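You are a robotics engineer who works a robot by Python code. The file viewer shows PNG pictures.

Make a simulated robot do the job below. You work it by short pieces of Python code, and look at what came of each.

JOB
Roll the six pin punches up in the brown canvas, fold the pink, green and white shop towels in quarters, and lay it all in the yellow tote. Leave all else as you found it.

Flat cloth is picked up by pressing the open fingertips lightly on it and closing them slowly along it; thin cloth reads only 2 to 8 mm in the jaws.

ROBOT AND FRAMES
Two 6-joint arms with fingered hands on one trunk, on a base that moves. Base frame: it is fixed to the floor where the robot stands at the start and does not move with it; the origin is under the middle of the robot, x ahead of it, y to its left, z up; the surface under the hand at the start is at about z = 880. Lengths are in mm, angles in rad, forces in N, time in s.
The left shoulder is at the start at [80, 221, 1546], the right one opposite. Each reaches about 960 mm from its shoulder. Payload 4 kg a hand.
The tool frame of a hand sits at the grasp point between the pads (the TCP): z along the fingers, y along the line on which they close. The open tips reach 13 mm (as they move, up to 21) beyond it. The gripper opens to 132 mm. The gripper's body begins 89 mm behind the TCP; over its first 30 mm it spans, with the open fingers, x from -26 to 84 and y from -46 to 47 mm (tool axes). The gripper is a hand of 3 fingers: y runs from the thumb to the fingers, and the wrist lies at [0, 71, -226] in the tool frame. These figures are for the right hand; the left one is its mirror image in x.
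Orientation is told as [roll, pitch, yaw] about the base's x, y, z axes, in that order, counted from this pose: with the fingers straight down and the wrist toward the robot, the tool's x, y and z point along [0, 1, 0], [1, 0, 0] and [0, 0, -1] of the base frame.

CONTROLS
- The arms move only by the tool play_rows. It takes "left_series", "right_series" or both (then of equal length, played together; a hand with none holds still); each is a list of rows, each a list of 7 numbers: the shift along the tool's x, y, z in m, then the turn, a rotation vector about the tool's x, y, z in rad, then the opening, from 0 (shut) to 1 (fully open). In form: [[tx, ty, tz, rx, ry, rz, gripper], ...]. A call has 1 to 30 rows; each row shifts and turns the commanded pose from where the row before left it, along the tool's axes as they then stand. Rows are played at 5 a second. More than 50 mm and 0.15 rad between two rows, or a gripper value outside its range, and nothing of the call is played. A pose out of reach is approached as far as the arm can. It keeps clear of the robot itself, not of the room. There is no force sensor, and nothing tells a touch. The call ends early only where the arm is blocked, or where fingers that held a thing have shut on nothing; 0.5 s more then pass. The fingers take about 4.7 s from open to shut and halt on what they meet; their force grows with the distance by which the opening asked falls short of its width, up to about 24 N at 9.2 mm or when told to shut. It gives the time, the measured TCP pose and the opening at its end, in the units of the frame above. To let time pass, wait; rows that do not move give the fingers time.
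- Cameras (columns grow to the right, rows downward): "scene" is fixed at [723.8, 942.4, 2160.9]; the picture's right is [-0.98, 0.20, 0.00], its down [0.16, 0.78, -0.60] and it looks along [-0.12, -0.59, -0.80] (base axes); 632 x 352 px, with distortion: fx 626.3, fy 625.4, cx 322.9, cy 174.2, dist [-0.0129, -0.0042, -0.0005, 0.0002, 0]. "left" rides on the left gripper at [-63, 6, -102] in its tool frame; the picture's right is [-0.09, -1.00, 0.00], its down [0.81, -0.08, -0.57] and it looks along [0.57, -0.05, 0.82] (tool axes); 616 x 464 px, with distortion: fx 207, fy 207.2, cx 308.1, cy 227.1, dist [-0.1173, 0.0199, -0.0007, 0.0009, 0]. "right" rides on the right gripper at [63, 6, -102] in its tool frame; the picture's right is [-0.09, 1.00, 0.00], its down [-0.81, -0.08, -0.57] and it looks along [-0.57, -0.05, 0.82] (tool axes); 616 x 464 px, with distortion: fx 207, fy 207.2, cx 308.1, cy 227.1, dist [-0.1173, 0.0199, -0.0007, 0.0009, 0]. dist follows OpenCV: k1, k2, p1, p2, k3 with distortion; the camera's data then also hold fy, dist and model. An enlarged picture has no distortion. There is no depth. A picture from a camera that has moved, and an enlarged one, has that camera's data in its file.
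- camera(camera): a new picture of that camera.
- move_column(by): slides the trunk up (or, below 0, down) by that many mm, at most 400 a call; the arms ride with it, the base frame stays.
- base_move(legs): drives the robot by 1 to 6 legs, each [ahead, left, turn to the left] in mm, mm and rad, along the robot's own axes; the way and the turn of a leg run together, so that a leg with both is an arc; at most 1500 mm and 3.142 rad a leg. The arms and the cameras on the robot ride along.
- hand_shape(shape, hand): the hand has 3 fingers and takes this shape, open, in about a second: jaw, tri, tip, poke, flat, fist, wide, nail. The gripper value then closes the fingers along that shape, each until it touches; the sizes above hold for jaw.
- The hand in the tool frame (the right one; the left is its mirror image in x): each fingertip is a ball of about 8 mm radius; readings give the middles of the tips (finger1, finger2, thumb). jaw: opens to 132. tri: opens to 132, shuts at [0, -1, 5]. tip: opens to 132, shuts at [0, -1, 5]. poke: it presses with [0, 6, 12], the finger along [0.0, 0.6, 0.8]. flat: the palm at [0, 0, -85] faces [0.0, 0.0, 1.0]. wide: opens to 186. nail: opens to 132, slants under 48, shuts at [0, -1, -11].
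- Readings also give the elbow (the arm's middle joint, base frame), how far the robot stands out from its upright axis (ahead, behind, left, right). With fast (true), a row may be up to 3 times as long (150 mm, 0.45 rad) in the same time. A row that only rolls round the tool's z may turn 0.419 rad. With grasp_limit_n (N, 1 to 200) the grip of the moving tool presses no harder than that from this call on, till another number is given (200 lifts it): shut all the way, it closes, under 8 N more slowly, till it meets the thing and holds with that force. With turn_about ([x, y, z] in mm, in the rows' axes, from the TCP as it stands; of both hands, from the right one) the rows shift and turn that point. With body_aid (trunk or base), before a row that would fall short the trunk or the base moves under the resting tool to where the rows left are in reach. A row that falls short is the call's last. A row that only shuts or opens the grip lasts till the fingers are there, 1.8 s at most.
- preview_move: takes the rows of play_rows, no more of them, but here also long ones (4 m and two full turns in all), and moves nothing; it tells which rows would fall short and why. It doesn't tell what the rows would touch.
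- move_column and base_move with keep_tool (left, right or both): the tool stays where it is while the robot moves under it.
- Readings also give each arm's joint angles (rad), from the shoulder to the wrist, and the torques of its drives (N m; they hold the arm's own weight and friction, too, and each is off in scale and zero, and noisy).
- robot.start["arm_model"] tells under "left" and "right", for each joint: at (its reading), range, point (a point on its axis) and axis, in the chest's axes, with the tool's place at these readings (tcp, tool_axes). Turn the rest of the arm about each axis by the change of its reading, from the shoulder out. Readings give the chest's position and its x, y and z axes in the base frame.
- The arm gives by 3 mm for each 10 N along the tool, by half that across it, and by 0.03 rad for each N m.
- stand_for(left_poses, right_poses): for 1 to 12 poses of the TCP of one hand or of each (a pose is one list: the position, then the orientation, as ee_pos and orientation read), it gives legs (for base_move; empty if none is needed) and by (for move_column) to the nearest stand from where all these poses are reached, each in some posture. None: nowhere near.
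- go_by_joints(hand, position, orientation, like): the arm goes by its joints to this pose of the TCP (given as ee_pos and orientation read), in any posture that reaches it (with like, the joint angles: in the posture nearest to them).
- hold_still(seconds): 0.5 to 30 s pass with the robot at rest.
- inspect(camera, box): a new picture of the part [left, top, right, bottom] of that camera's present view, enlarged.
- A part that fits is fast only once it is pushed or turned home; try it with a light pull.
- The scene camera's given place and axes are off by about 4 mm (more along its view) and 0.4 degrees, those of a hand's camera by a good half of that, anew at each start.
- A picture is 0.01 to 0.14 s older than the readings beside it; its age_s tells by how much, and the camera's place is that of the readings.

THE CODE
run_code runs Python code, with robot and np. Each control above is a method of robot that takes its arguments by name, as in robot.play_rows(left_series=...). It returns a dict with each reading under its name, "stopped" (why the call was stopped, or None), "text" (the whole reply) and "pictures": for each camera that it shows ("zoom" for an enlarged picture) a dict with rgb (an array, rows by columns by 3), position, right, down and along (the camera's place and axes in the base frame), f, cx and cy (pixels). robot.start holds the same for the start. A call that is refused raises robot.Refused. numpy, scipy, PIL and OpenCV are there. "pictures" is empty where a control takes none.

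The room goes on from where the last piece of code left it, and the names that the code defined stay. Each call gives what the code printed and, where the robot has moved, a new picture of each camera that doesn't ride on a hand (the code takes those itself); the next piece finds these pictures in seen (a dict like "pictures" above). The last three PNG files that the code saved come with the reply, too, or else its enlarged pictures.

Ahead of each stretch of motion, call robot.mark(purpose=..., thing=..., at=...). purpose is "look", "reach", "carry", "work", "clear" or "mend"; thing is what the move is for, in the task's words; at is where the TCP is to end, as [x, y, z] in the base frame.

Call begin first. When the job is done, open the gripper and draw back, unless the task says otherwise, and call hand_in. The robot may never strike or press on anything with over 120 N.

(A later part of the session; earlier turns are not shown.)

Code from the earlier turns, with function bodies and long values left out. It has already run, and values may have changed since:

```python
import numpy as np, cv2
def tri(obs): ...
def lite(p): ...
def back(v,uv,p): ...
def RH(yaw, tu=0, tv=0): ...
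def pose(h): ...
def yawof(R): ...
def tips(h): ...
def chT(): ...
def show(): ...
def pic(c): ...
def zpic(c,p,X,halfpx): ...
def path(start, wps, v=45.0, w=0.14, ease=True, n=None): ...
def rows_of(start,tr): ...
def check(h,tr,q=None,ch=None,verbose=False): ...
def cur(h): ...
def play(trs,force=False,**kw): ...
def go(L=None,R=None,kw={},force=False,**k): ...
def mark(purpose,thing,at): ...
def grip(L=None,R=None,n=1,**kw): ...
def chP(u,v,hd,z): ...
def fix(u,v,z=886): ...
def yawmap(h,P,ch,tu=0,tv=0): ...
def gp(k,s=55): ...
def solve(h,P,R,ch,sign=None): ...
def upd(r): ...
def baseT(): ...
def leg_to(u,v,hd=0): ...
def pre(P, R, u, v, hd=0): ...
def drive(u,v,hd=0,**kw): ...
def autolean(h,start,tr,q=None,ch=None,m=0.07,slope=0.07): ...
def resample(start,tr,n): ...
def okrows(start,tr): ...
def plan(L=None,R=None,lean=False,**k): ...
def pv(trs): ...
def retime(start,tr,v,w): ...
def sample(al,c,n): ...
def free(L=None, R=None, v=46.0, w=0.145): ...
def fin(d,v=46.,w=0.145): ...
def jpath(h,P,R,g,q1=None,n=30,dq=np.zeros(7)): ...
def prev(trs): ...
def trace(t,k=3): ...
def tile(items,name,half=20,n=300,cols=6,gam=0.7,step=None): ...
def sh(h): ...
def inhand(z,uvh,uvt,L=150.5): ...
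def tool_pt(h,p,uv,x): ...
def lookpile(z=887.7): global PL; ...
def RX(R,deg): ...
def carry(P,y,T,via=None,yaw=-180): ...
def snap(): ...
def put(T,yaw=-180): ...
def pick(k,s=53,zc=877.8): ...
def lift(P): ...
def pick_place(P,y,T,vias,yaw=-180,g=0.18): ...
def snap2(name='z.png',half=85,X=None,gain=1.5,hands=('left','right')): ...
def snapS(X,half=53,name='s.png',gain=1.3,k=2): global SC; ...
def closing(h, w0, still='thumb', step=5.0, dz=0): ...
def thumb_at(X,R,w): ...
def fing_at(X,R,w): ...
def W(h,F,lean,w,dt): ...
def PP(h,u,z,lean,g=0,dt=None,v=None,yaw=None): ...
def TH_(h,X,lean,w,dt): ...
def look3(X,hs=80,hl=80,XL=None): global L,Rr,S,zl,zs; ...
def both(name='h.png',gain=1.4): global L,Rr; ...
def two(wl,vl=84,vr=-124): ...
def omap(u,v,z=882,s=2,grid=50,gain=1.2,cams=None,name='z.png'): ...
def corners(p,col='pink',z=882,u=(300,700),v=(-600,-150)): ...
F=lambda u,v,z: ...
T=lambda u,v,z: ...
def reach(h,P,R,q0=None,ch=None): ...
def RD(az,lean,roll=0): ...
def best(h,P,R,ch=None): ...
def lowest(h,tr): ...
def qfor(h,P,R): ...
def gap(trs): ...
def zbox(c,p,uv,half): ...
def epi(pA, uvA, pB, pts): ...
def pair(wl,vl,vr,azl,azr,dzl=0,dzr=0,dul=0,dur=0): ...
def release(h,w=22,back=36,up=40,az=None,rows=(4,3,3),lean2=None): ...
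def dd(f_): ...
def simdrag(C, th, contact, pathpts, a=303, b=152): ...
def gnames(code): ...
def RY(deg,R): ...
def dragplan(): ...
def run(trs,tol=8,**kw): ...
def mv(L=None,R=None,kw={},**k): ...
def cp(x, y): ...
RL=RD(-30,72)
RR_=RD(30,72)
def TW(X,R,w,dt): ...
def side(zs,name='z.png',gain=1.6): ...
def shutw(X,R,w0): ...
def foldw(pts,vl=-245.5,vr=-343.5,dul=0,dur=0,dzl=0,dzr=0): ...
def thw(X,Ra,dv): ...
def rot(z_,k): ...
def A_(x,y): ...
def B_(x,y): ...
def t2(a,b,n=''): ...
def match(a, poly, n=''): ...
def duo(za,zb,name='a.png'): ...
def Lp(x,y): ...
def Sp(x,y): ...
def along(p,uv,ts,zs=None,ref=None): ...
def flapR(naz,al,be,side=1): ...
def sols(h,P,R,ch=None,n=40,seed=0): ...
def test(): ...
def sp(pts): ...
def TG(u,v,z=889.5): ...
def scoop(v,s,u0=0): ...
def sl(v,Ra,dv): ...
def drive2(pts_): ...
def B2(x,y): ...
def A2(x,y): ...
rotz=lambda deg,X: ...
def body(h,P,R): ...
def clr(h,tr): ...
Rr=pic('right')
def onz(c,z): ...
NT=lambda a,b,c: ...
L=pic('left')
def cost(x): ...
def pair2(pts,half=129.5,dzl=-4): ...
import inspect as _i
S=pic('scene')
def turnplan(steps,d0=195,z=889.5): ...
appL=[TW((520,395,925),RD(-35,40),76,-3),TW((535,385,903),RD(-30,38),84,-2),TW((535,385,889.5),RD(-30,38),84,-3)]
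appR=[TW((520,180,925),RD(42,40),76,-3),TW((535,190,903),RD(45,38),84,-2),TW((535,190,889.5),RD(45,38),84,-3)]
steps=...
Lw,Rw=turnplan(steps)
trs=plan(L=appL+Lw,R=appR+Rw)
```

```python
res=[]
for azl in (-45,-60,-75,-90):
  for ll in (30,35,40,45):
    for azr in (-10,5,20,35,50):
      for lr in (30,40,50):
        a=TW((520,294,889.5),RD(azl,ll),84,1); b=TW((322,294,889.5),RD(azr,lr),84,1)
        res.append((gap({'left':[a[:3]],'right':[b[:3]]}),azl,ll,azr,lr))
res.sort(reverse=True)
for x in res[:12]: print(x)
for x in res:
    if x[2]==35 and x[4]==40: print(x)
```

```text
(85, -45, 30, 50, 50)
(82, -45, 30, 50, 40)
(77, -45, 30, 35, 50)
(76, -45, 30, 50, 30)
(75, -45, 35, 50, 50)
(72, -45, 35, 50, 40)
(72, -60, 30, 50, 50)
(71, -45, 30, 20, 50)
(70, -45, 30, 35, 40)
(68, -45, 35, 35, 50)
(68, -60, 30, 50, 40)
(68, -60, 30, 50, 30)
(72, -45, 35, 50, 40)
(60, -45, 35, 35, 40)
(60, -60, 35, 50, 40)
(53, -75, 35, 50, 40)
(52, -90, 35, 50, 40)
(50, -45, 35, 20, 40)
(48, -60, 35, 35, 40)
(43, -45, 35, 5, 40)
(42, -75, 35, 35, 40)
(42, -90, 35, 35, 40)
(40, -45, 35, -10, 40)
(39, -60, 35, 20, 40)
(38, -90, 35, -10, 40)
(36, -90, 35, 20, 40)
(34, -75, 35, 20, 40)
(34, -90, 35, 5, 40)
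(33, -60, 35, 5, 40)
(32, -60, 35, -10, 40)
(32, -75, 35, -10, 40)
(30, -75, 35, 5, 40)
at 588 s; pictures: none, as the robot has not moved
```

```python
appL=[TW((520,395,925),RD(-32,40),76,-3),TW((535,385,903),RD(-25,38),84,-2),TW((535,385,889.5),RD(-25,38),84,-3)]
appR=[TW((520,180,925),RD(46,40),76,-3),TW((535,190,903),RD(55,38),84,-2),TW((535,190,889.5),RD(55,38),84,-3)]
steps=[(82,(535,381),-28,38,53,38,0.5,-3),(70,(533,365),-32,38,50,38,1,-3),(56,(529,343),-37,38,46,38,1.5,-3),(42,(524,322),-42,38,42,38,2,-3),(28,(521,306),-47,37,38,39,2,-3),(14,(520,297),-51,37,34,40,2.5,-3),(0,(520,294),-55,37,30,40,3,-4)]
Lw,Rw=turnplan(steps)
trs=plan(L=appL+Lw,R=appR+Rw)
print(len(trs['left']),gap(trs),prev(trs))
mark('reach','white shop towel',tuple(appR[-1][0]))
r=mv(L=appL,R=appR)
mark('work','white shop towel',tuple(Rw[-1][0]))
r=mv(L=Lw[:4],R=Rw[:4])
show(); both('a.png'); snapS((460,270,882),230)
```

```text
82 [508. 187.] [535. 381.] [[575.0, 129.0], [429.0, 150.0], [617.0, 426.0], [471.0, 447.0]]
70 [466. 181.] [533. 365.] [[520.0, 110.0], [381.0, 161.0], [623.0, 392.0], [484.0, 443.0]]
56 [419. 180.] [529. 343.] [[454.0, 98.0], [332.0, 181.0], [622.0, 347.0], [500.0, 430.0]]
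42 [378. 190.] [524. 322.] [[392.0, 102.0], [293.0, 212.0], [616.0, 304.0], [517.0, 414.0]]
28 [347. 214.] [521. 306.] [[340.0, 125.0], [270.0, 255.0], [606.0, 266.0], [536.0, 397.0]]
14 [328. 249.] [520. 297.] [[300.0, 165.0], [264.0, 308.0], [592.0, 238.0], [557.0, 381.0]]
0 [322. 294.] [520. 294.] [[274.0, 219.0], [274.0, 367.0], [576.0, 219.0], [576.0, 367.0]]
32 27 True
left [553.6 297.4 925.7] yaw -42.1 z [ 0.45 -0.41 -0.79] w 83.5 q [-0.24  0.65  0.    0.61 -0.02 -1.29 -0.48]
right [409.4 214.6 926.1] yaw 42.4 z [ 0.46  0.41 -0.79] w 83.5 q [-0.27  0.12  0.    1.42 -0.02 -1.56 -0.47]
t 593.7 base [-145.  272.] -0.003 chest z 1566.1 stopped None
at 594 s; pictures: scene, a.png, s.png
```

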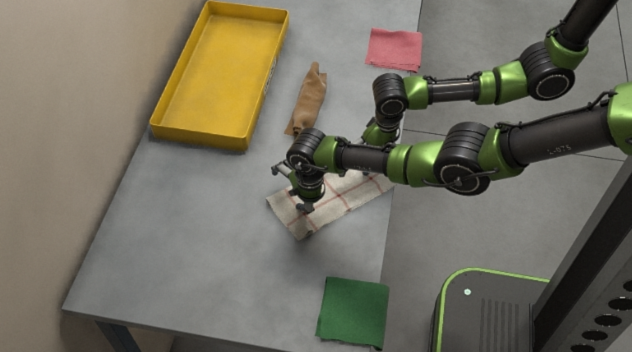

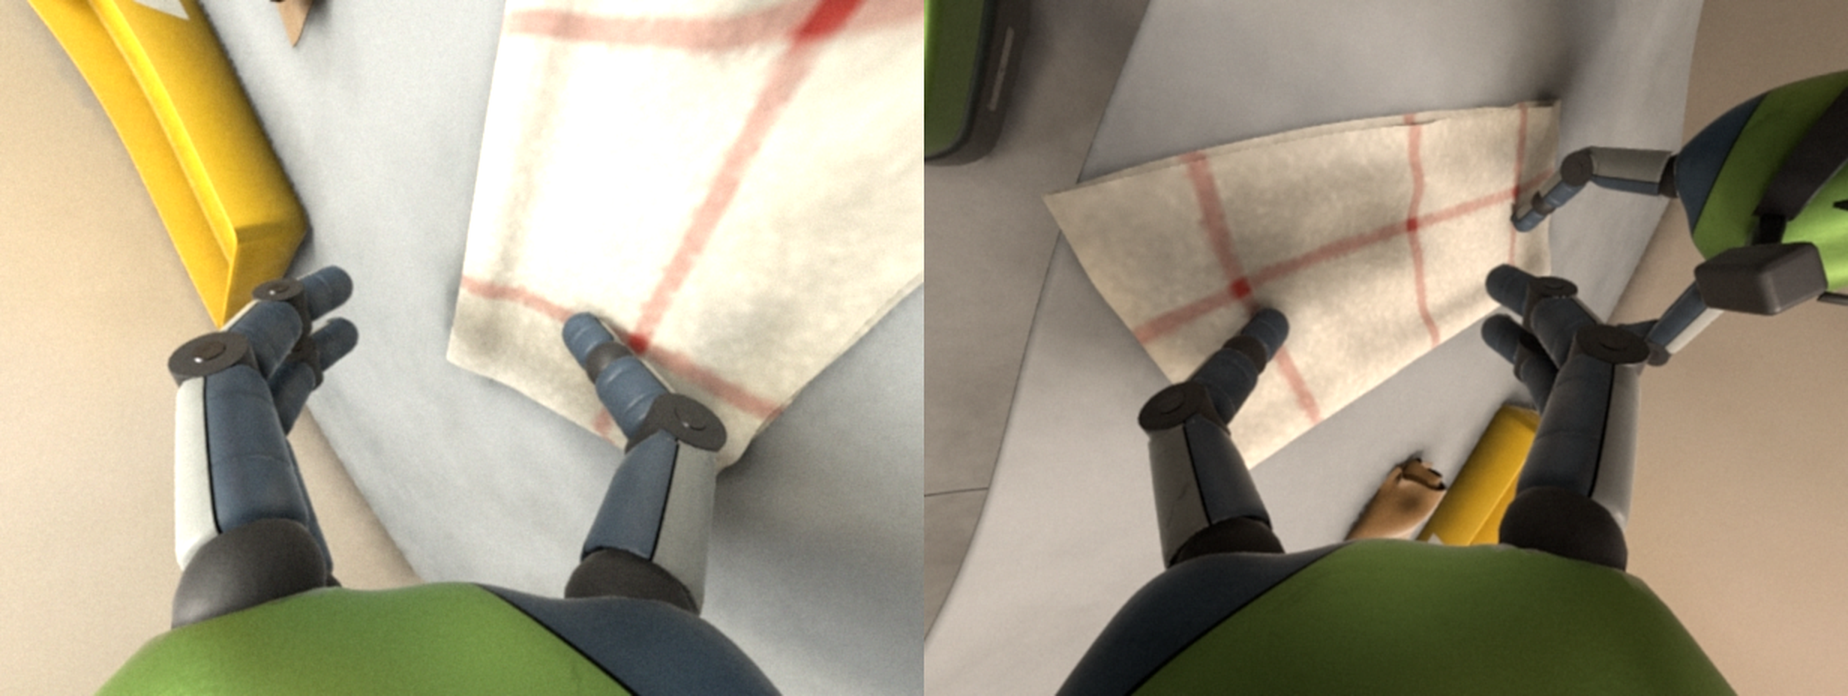

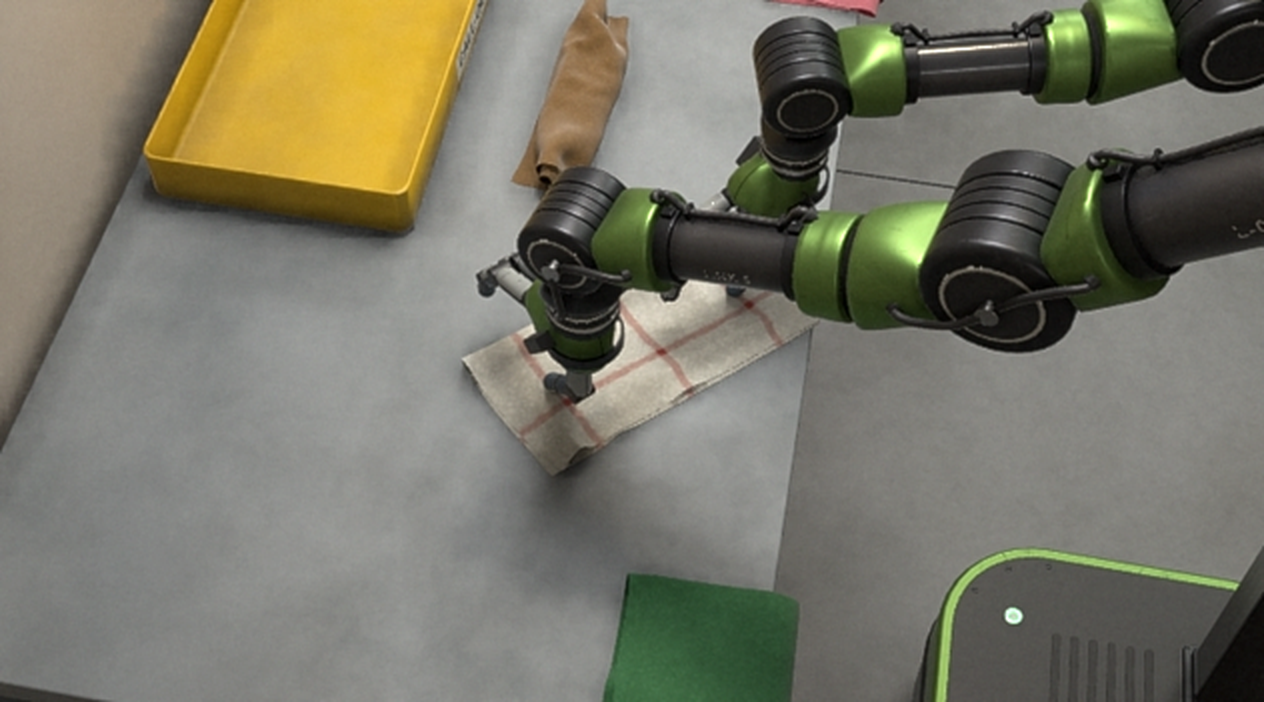

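```python
mark('work','white shop towel',tuple(Rw[-1][0]))
trs=plan(L=Lw[4:],R=Rw[4:]); print(gap(trs))
r=run(trs)
show(); both('a.png'); S=pic('scene'); omap((220,640),(120,480),cams=[S,L,Rr],s=1.6)
```

```text
26
left [544.3 263.2 925. ] yaw -54.8 z [ 0.34 -0.49 -0.8 ] w 83.5 q [-0.28  0.76  0.    0.41 -0.04 -1.21 -0.66]
right [355.9 311.  927.6] yaw 30.1 z [ 0.55  0.32 -0.77] w 84.0 q [-0.57  0.06  0.    1.48 -0.   -1.55  0.04]
t 596.3 base [-145.  272.] -0.003 chest z 1566.1 stopped None
at 596 s; pictures: scene, a.png, _o.png, z.png
```

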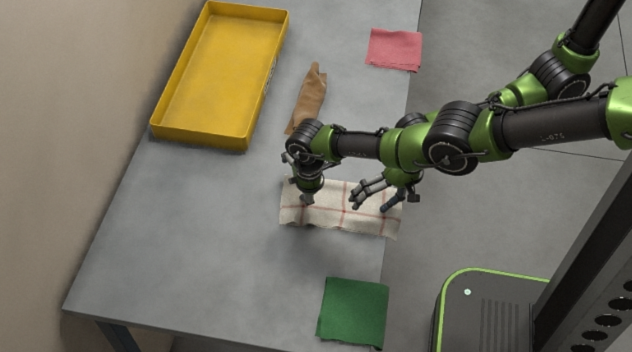

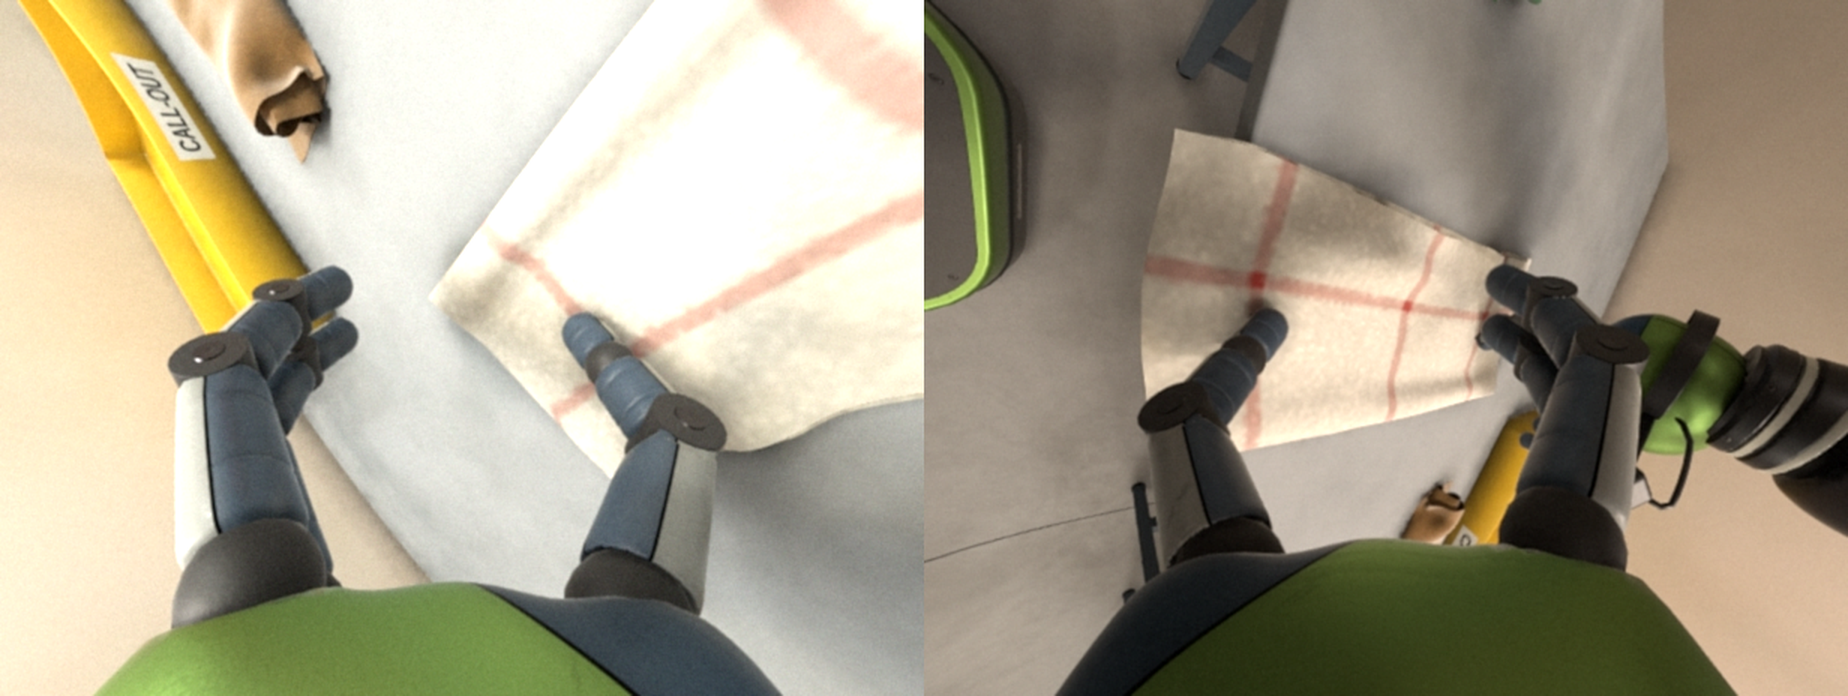

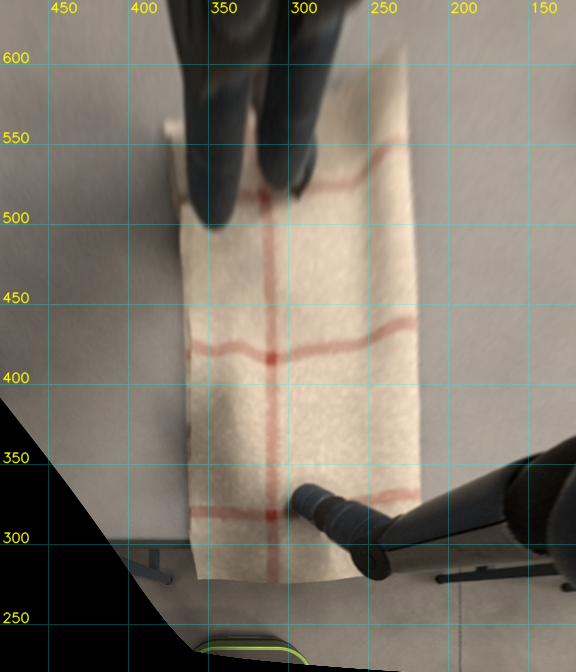

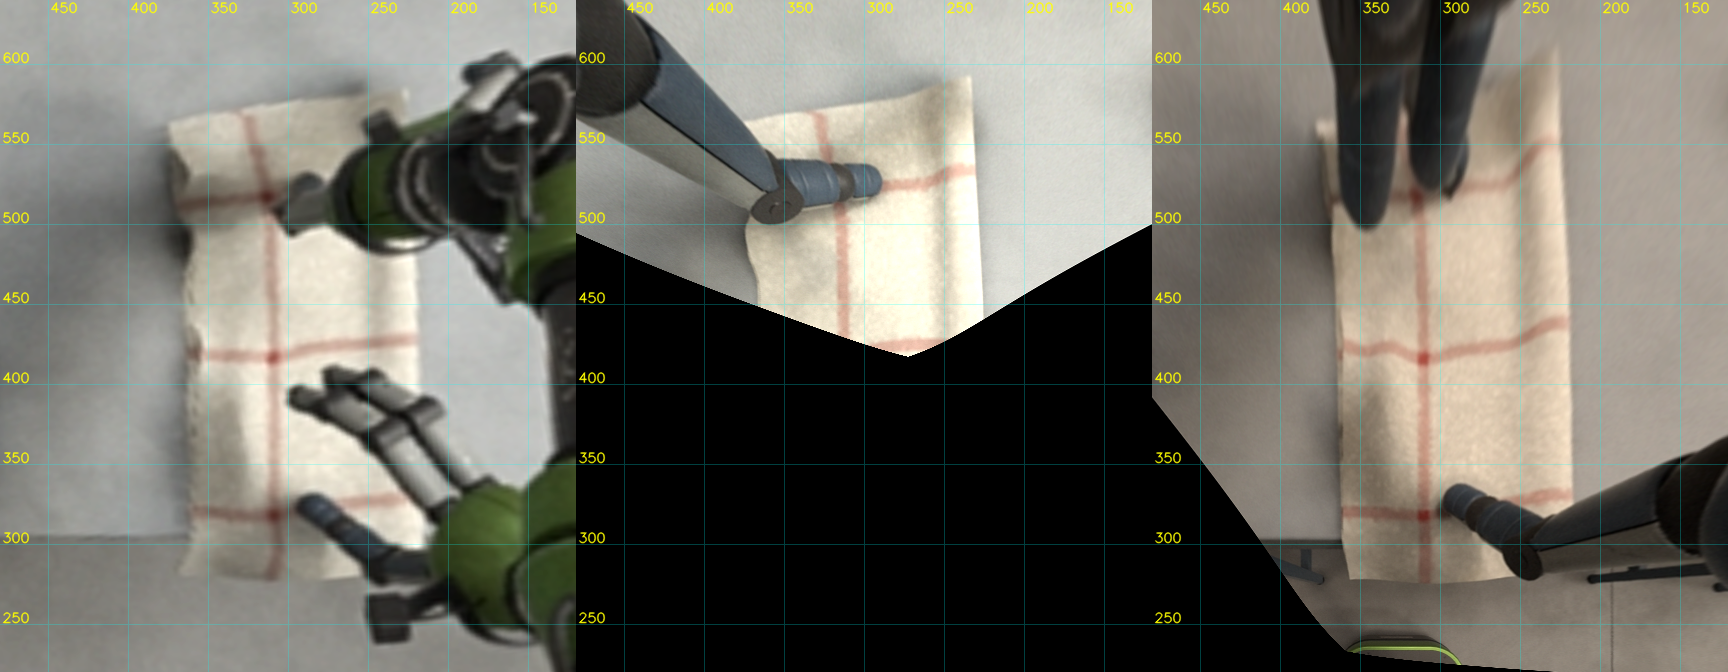

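```python
snapS((430,300,882),190)
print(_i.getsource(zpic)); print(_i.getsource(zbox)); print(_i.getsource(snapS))
```

```text
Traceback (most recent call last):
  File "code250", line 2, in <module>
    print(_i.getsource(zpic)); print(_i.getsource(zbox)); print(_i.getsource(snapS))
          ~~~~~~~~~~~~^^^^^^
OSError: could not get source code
at 596 s; pictures: s.png
```

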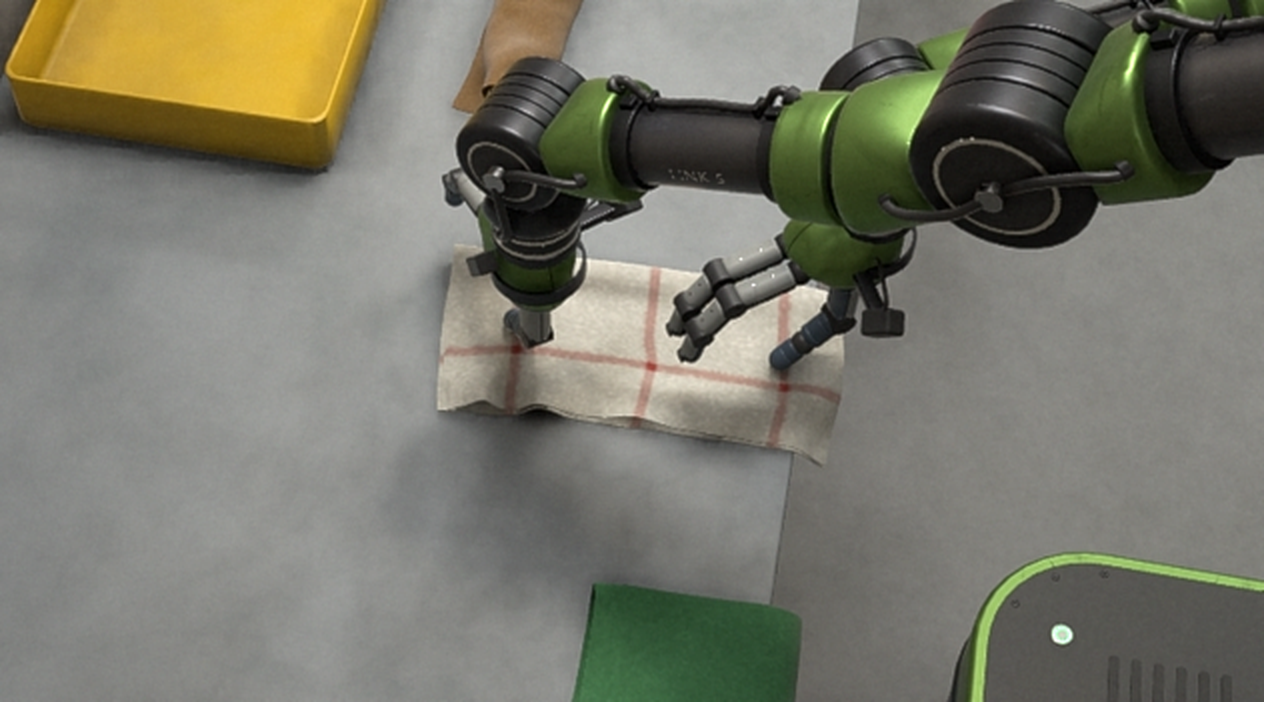

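```python
Lw=[TW((521,294,889.5),RD(-66,37),84,-2),TW((521,296,912),RD(-64,38),84,-2),TW((470,380,945),RD(-48,48),72,-3),TW((350,440,950),RD(-28,64),56,-4)]
Rw=[TW((322,294,889.5),RD(30,40),84,-4),TW((317,294,889.5),RD(24,40),84,-3),TW((317,294,889.5),RD(24,40),84,-4)]
trs=plan(L=Lw,R=Rw); print(gap(trs),lowest('left',trs['left']))
mark('work','white shop towel',tuple(Rw[-1][0]))
r=run(trs)
show(); both('a.png'); S=pic('scene'); omap((220,640),(120,480),cams=[S,L,Rr],s=1.6)
```

```text
29 877.0
left {'err': np.float64(1541.8), 'jump': np.float64(3.01), 'margin': np.float64(0.0), 'q': array([ 0.09, -0.34,  0.  ,  1.83, -2.86,  1.17, -3.  ])}
0 [538. 260. 923.] 0.0 [-0.27  0.84  0.    0.23 -0.04 -1.11 -0.76]
1 [536. 259. 923.] 6.1 [-0.27  0.93  0.    0.05 -0.04 -1.01 -0.86]
2 [537. 260. 932.] 1.3 [-0.27  0.94  0.    0.03 -0.04 -1.   -0.84]
3 [537. 262. 947.] 1541.8 [-0.26  1.39  0.    0.1   0.02  2.01 -0.82]
4 [529. 284. 960.] 1486.7 [-0.23  1.22  0.    0.1  -0.02  2.01 -0.82]
5 [510. 325. 974.] 1459.1 [-0.15  1.17  0.    0.1  -0.14  2.01 -0.94]
6 [488. 360. 981.] 1356.9 [-0.    1.15  0.    0.1  -0.57  2.01 -1.44]
7 [464. 383. 983.] 307.8 [-0.04  0.08  0.    1.53 -2.86  1.51 -3.  ]
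8 [434. 404. 984.] 305.4 [ 0.01 -0.05  0.    1.65 -2.86  1.42 -3.  ]
9 [399. 421. 985.] 303.8 [ 0.05 -0.19  0.    1.75 -2.86  1.31 -3.  ]
10 [361. 434. 985.] 301.6 [ 0.09 -0.34  0.    1.83 -2.86  1.17 -3.  ]
Traceback (most recent call last):
  File "code251", line 5, in <module>
    r=run(trs)
  File "code160", line 3, in run
    r=play(trs,**kw)
RuntimeError: path not feasible
at 596 s; pictures: scene
```

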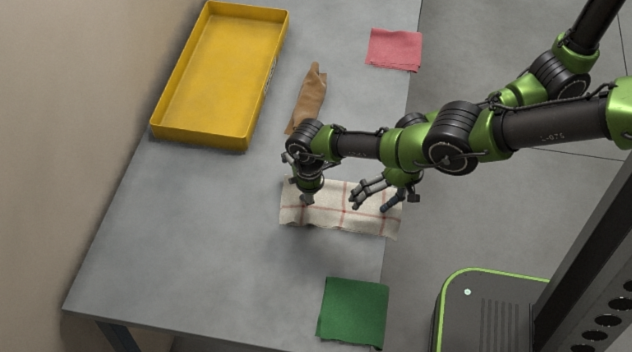

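```python
Lw=[TW((521,294,889.5),RD(-63,42),84,-2),TW((520,297,912),RD(-60,44),84,-2),TW((470,380,945),RD(-46,52),72,-3),TW((350,440,950),RD(-28,64),56,-4)]
trs=plan(L=Lw,R=Rw); print(gap(trs),check('left',trs['left']) )
mark('work','white shop towel',tuple(Rw[-1][0]))
r=run(trs)
show(); both('a.png'); S=pic('scene'); omap((220,640),(120,480),cams=[S,L,Rr],s=1.6)
```

```text
25 {'err': np.float64(0.0), 'jump': np.float64(0.23), 'margin': np.float64(0.42), 'q': array([ 0.09, -0.28,  0.  ,  1.82,  0.24, -1.19, -0.63])}
left [361.6 435.1 984.1] yaw -27.7 z [ 0.79 -0.42 -0.44] w 55.8 q [ 0.09 -0.28  0.    1.82  0.24 -1.19 -0.62]
right [352.6 309.1 927.1] yaw 23.7 z [ 0.59  0.26 -0.77] w 82.7 q [-0.59  0.06  0.    1.48  0.   -1.54  0.17]
t 599.6 base [-145.  272.] -0.003 chest z 1566.1 stopped None
at 600 s; pictures: scene, a.png, _o.png, z.png
```

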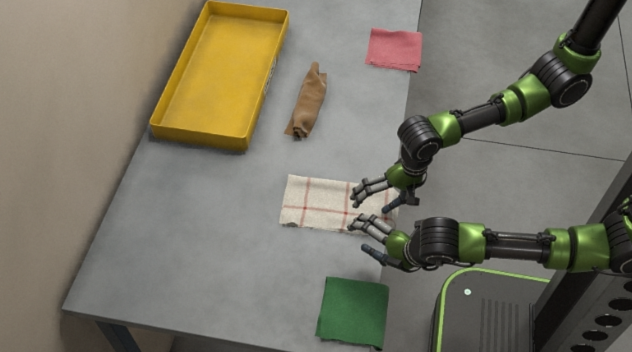

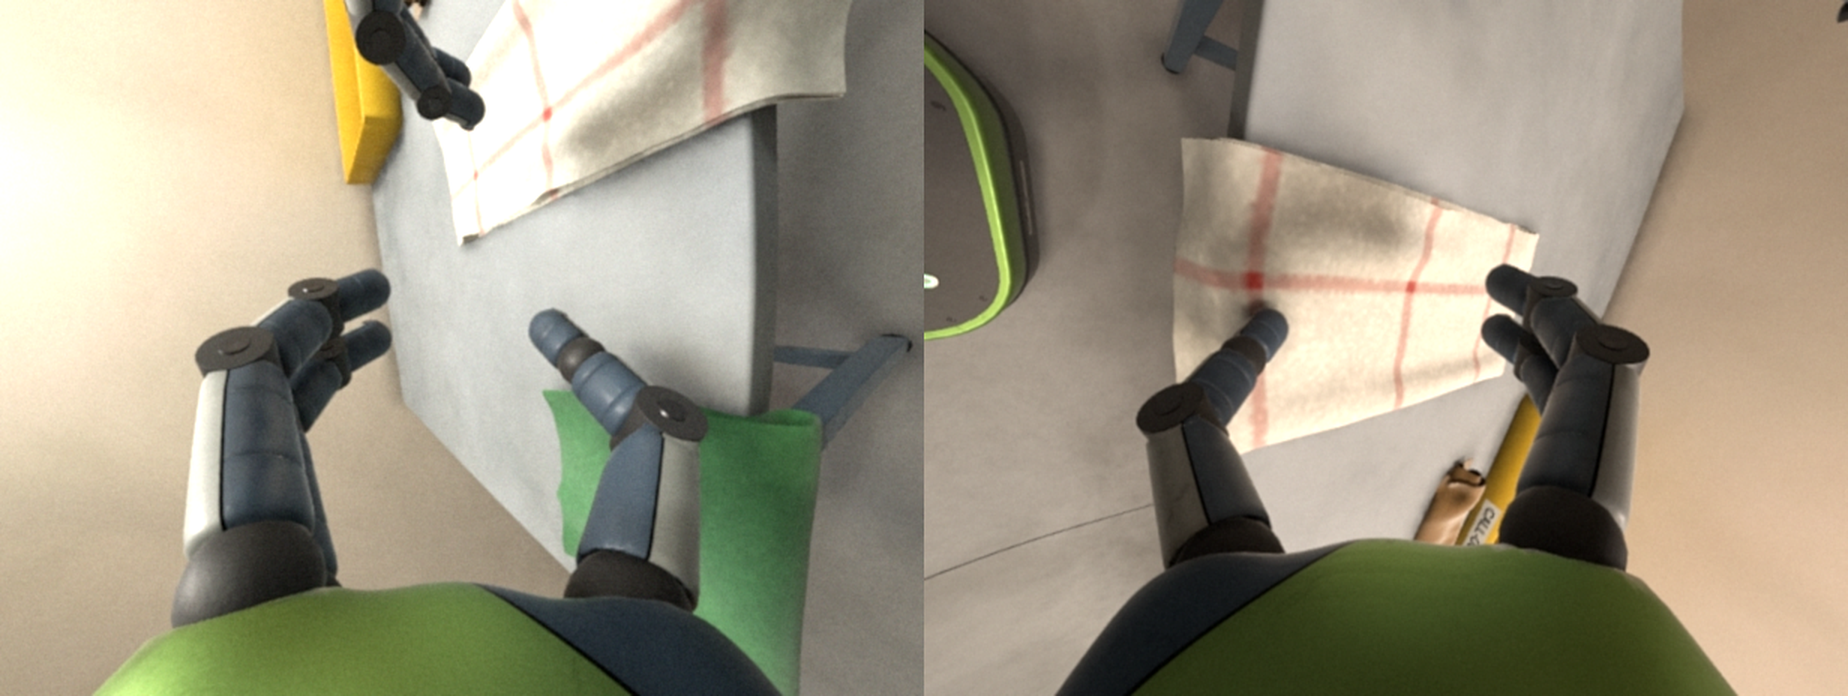

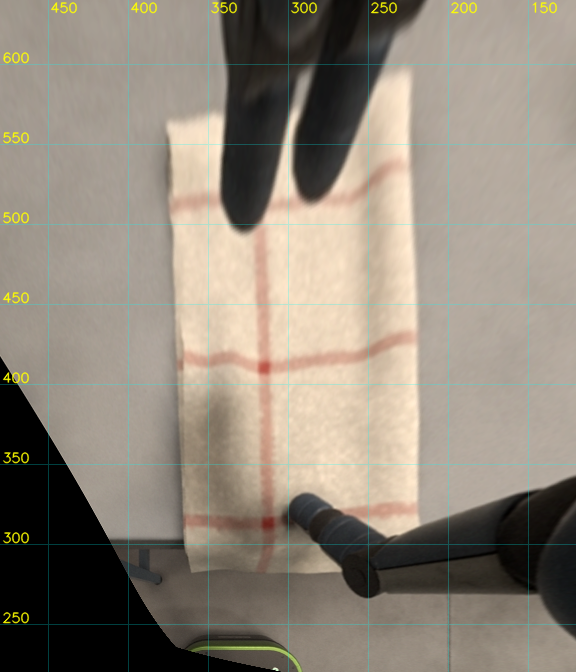

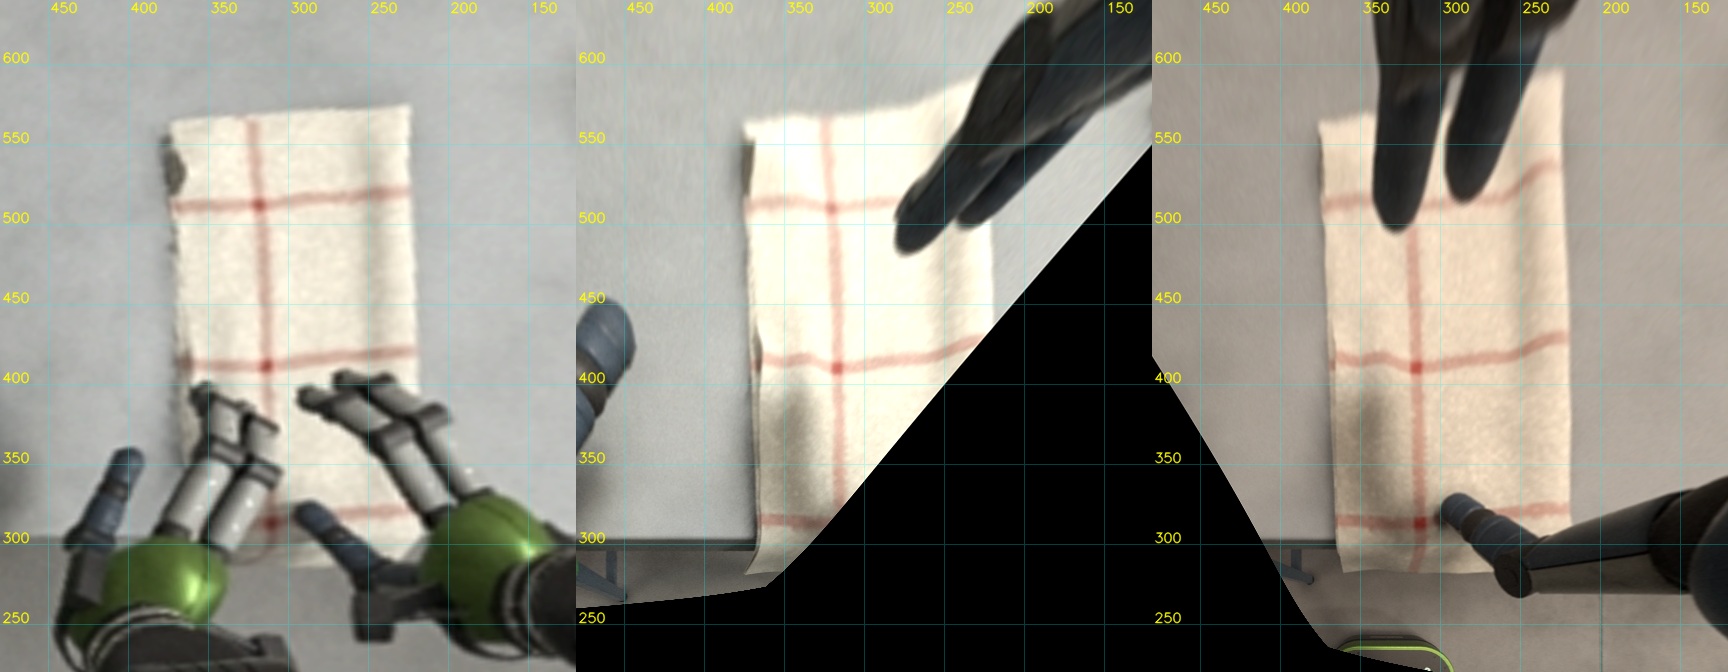

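```python
Lw=[TW((300,415,940),RD(-30,68),52,-3),TW((255,385,905),RL,48,-3),TW((244,370,842),RL,48,-4)]
Rw=[TW((313,288,912),RD(25,44),76,-2),TW((262,238,912),RD(29,62),56,-4),TW((244,217,842),RR_,48,-4)]
trs=plan(L=Lw,R=Rw); print(gap(trs),clr('left',trs['left']),clr('right',trs['right'][2:]))
mark('reach','white shop towel',tuple(Rw[-1][0]))
r=run(trs)
show(); both('a.png'); snapS((400,300,882),190)
```

```text
35 59 50
left [250.1 366.4 873.3] yaw -30.0 z [ 0.82 -0.48 -0.3 ] w 48.3 q [-0.2  -0.46  0.    1.51  0.34 -0.54 -0.57]
right [250.8 219.2 874.1] yaw 29.7 z [ 0.83  0.47 -0.31] w 48.3 q [-0.47 -0.42  0.    1.49  0.06 -0.51 -0.1 ]
t 602.2 base [-145.  272.] -0.003 chest z 1566.1 stopped None
at 602 s; pictures: scene, a.png, s.png
```

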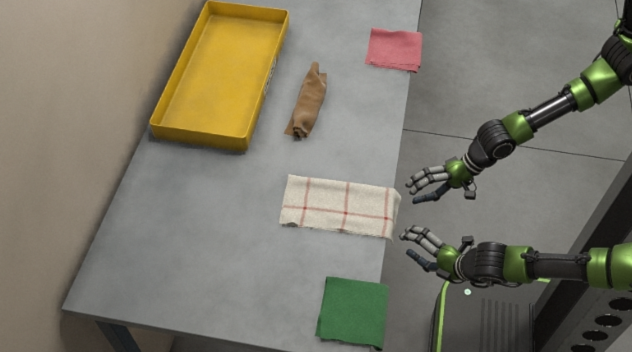

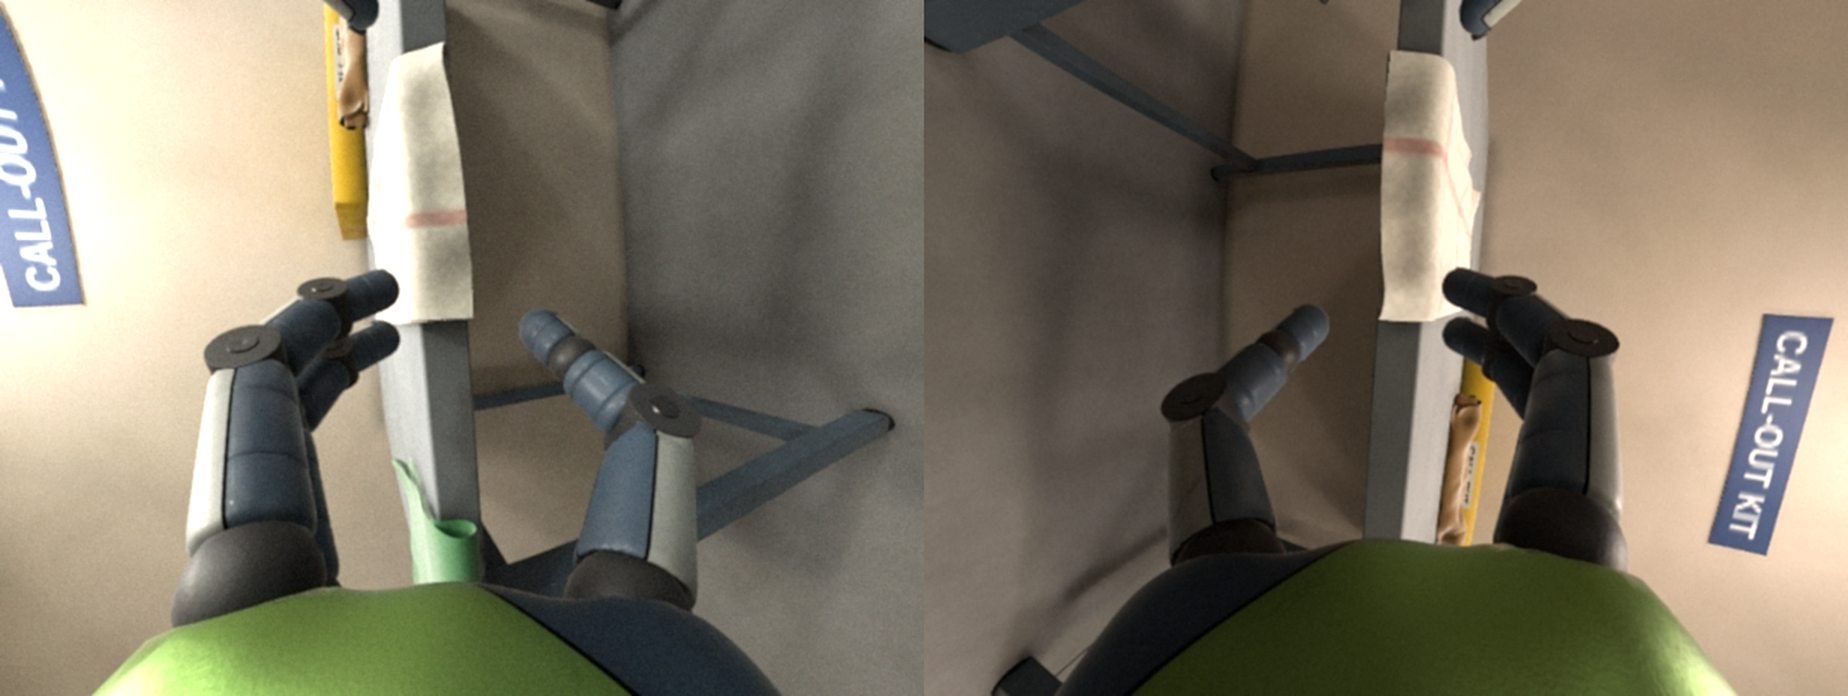

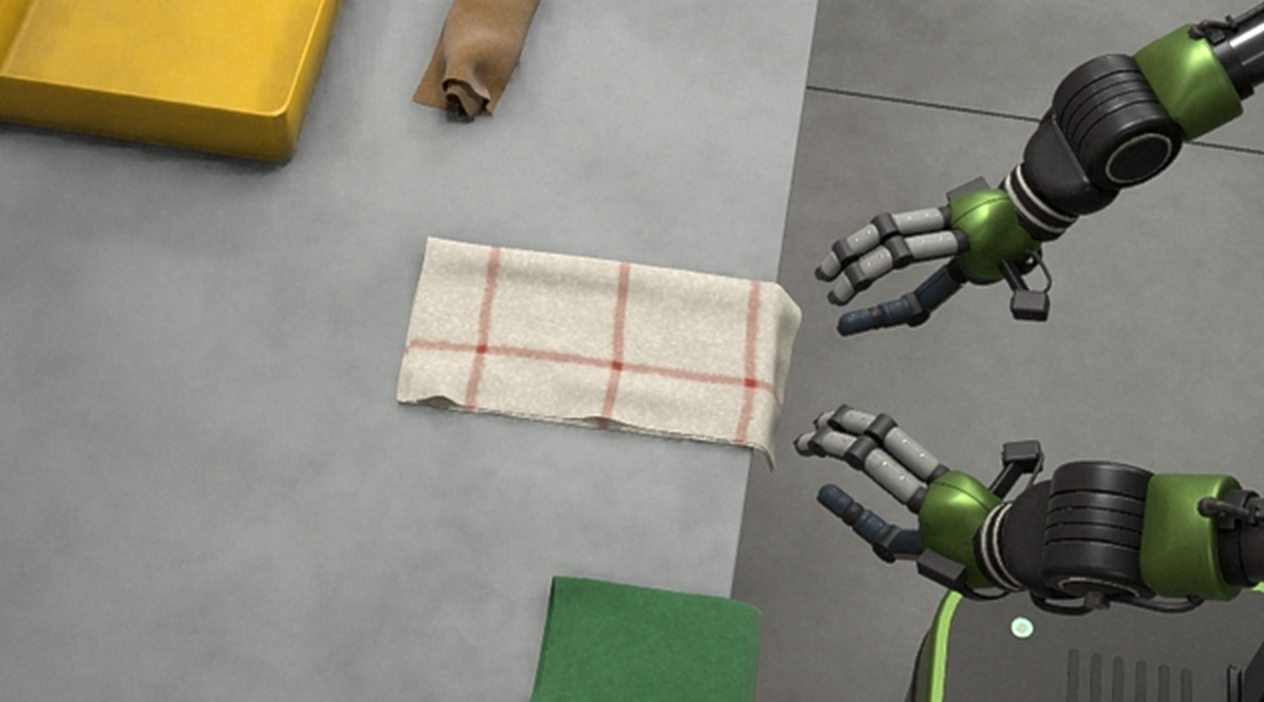

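```python
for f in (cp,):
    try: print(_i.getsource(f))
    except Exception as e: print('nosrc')
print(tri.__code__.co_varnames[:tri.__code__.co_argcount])
for a,b in (((472,318),(1390,51)),((445,43),(1381,320)),((466,214),(1383,146))):
    try: print(tri([cp(*a),cp(*b)]))
    except Exception as e:
        print('err',e)
        try: print(tri(cp(*a),cp(*b)))
        except Exception as e: print('err2',e)
```

```text
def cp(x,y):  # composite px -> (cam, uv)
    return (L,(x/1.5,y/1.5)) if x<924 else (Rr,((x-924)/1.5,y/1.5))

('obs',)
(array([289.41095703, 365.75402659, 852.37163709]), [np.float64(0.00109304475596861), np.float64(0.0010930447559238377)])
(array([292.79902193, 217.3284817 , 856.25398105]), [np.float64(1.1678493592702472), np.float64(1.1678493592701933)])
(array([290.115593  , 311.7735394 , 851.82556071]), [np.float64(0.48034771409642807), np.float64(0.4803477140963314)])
at 602 s; pictures: none, as the robot has not moved
```

```python
za=zpic('left',L,(292,290,860),120); zb=zpic('right',Rr,(292,290,860),120)
duo(za,zb); snapS((300,290,870),90)
```

```text
at 602 s; pictures: a.png, s.png
```

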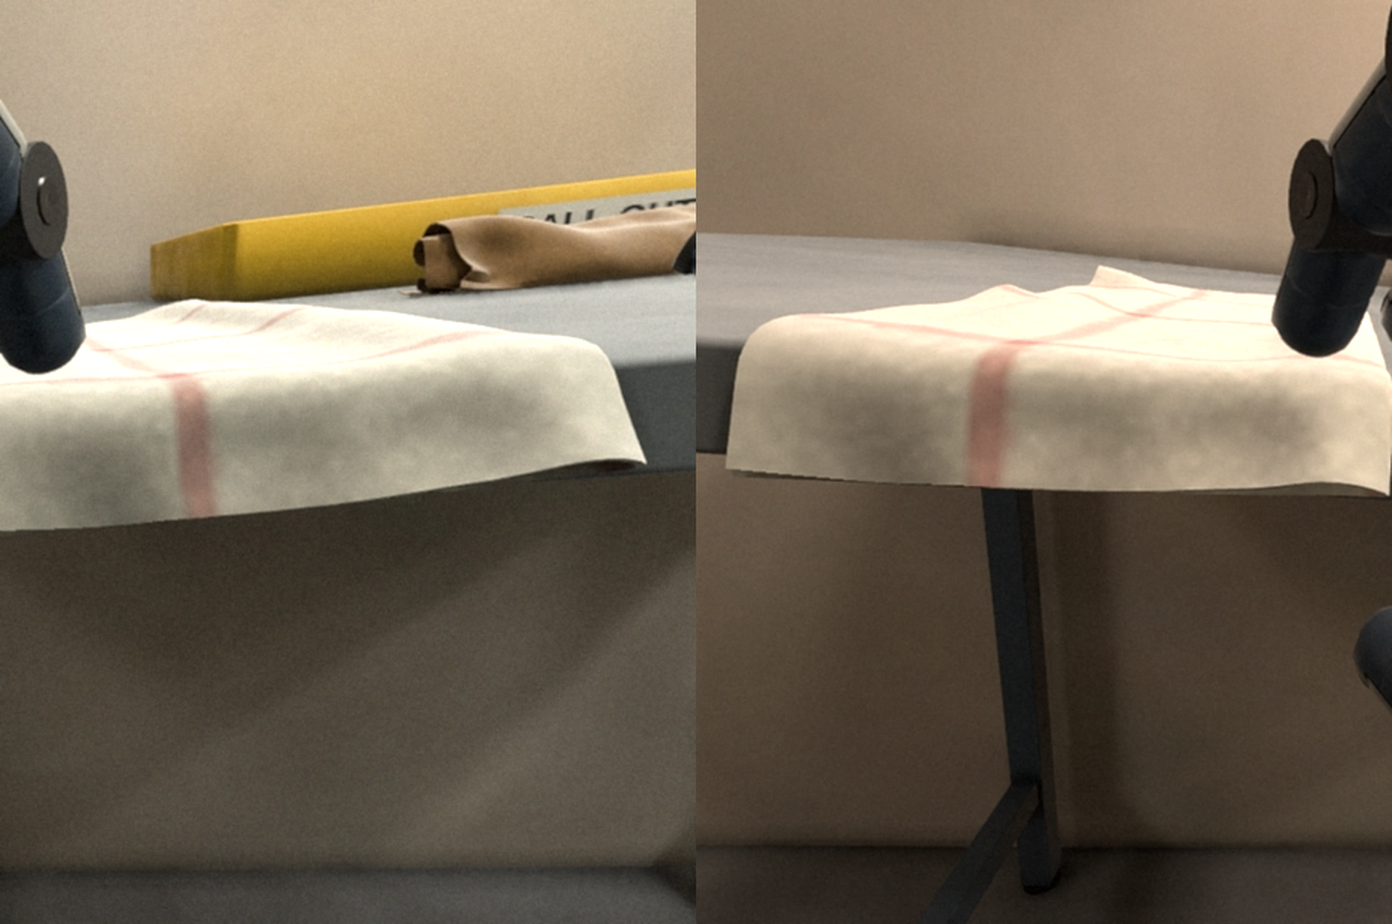

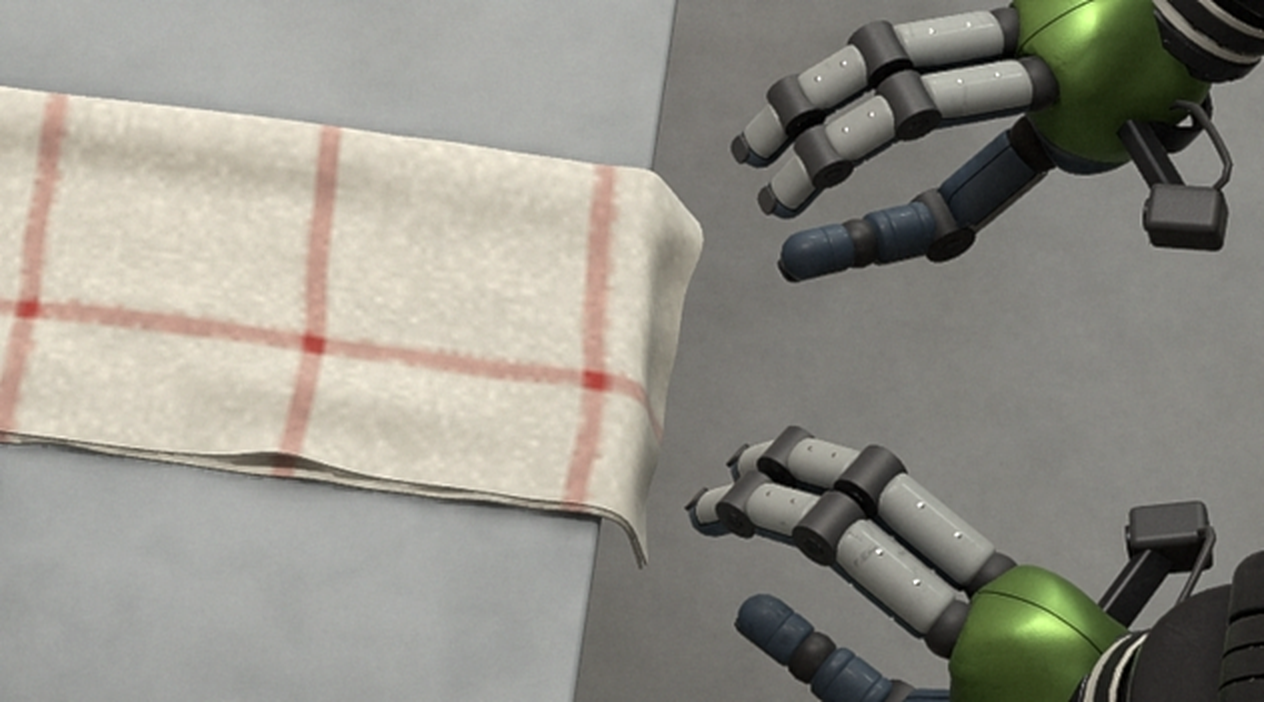

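```python
def scoop2(v,s):
    return [TW((280,v+s*7,835),RD(-s*30,82),56,-2),TW((303,v,837),RD(-s*30,86),56,-2),TW((296.5,v,844),RD(-s*30,86),54,-1.5),TW((290,v,852),RD(-s*30,84),48,-1.5),TW((285,v,862),RD(-s*30,80),42,-1.5),TW((289,v,873),RD(-s*30,72),30,-2.5)]
vl,vr=346,239
trs=plan(L=scoop2(vl,1),R=scoop2(vr,-1)); print(gap(trs),len(trs['left']))
mark('reach','white shop towel',tuple(trs['right'][-1][0]))
r=run(trs)
show(); both('a.png'); snapS((300,290,870),90)
```

```text
41 11
left [292.9 343.5 895.2] yaw -30.3 z [ 0.82 -0.48 -0.31] w 29.4 q [-0.26 -0.38  0.    1.54  0.23 -0.62 -0.41]
right [293.2 240.4 895.7] yaw 30.6 z [ 0.83  0.47 -0.31] w 30.2 q [-0.47 -0.34  0.    1.51  0.05 -0.61 -0.09]
t 605.0 base [-145.  272.] -0.003 chest z 1566.1 stopped None
at 605 s; pictures: scene, a.png, s.png
```

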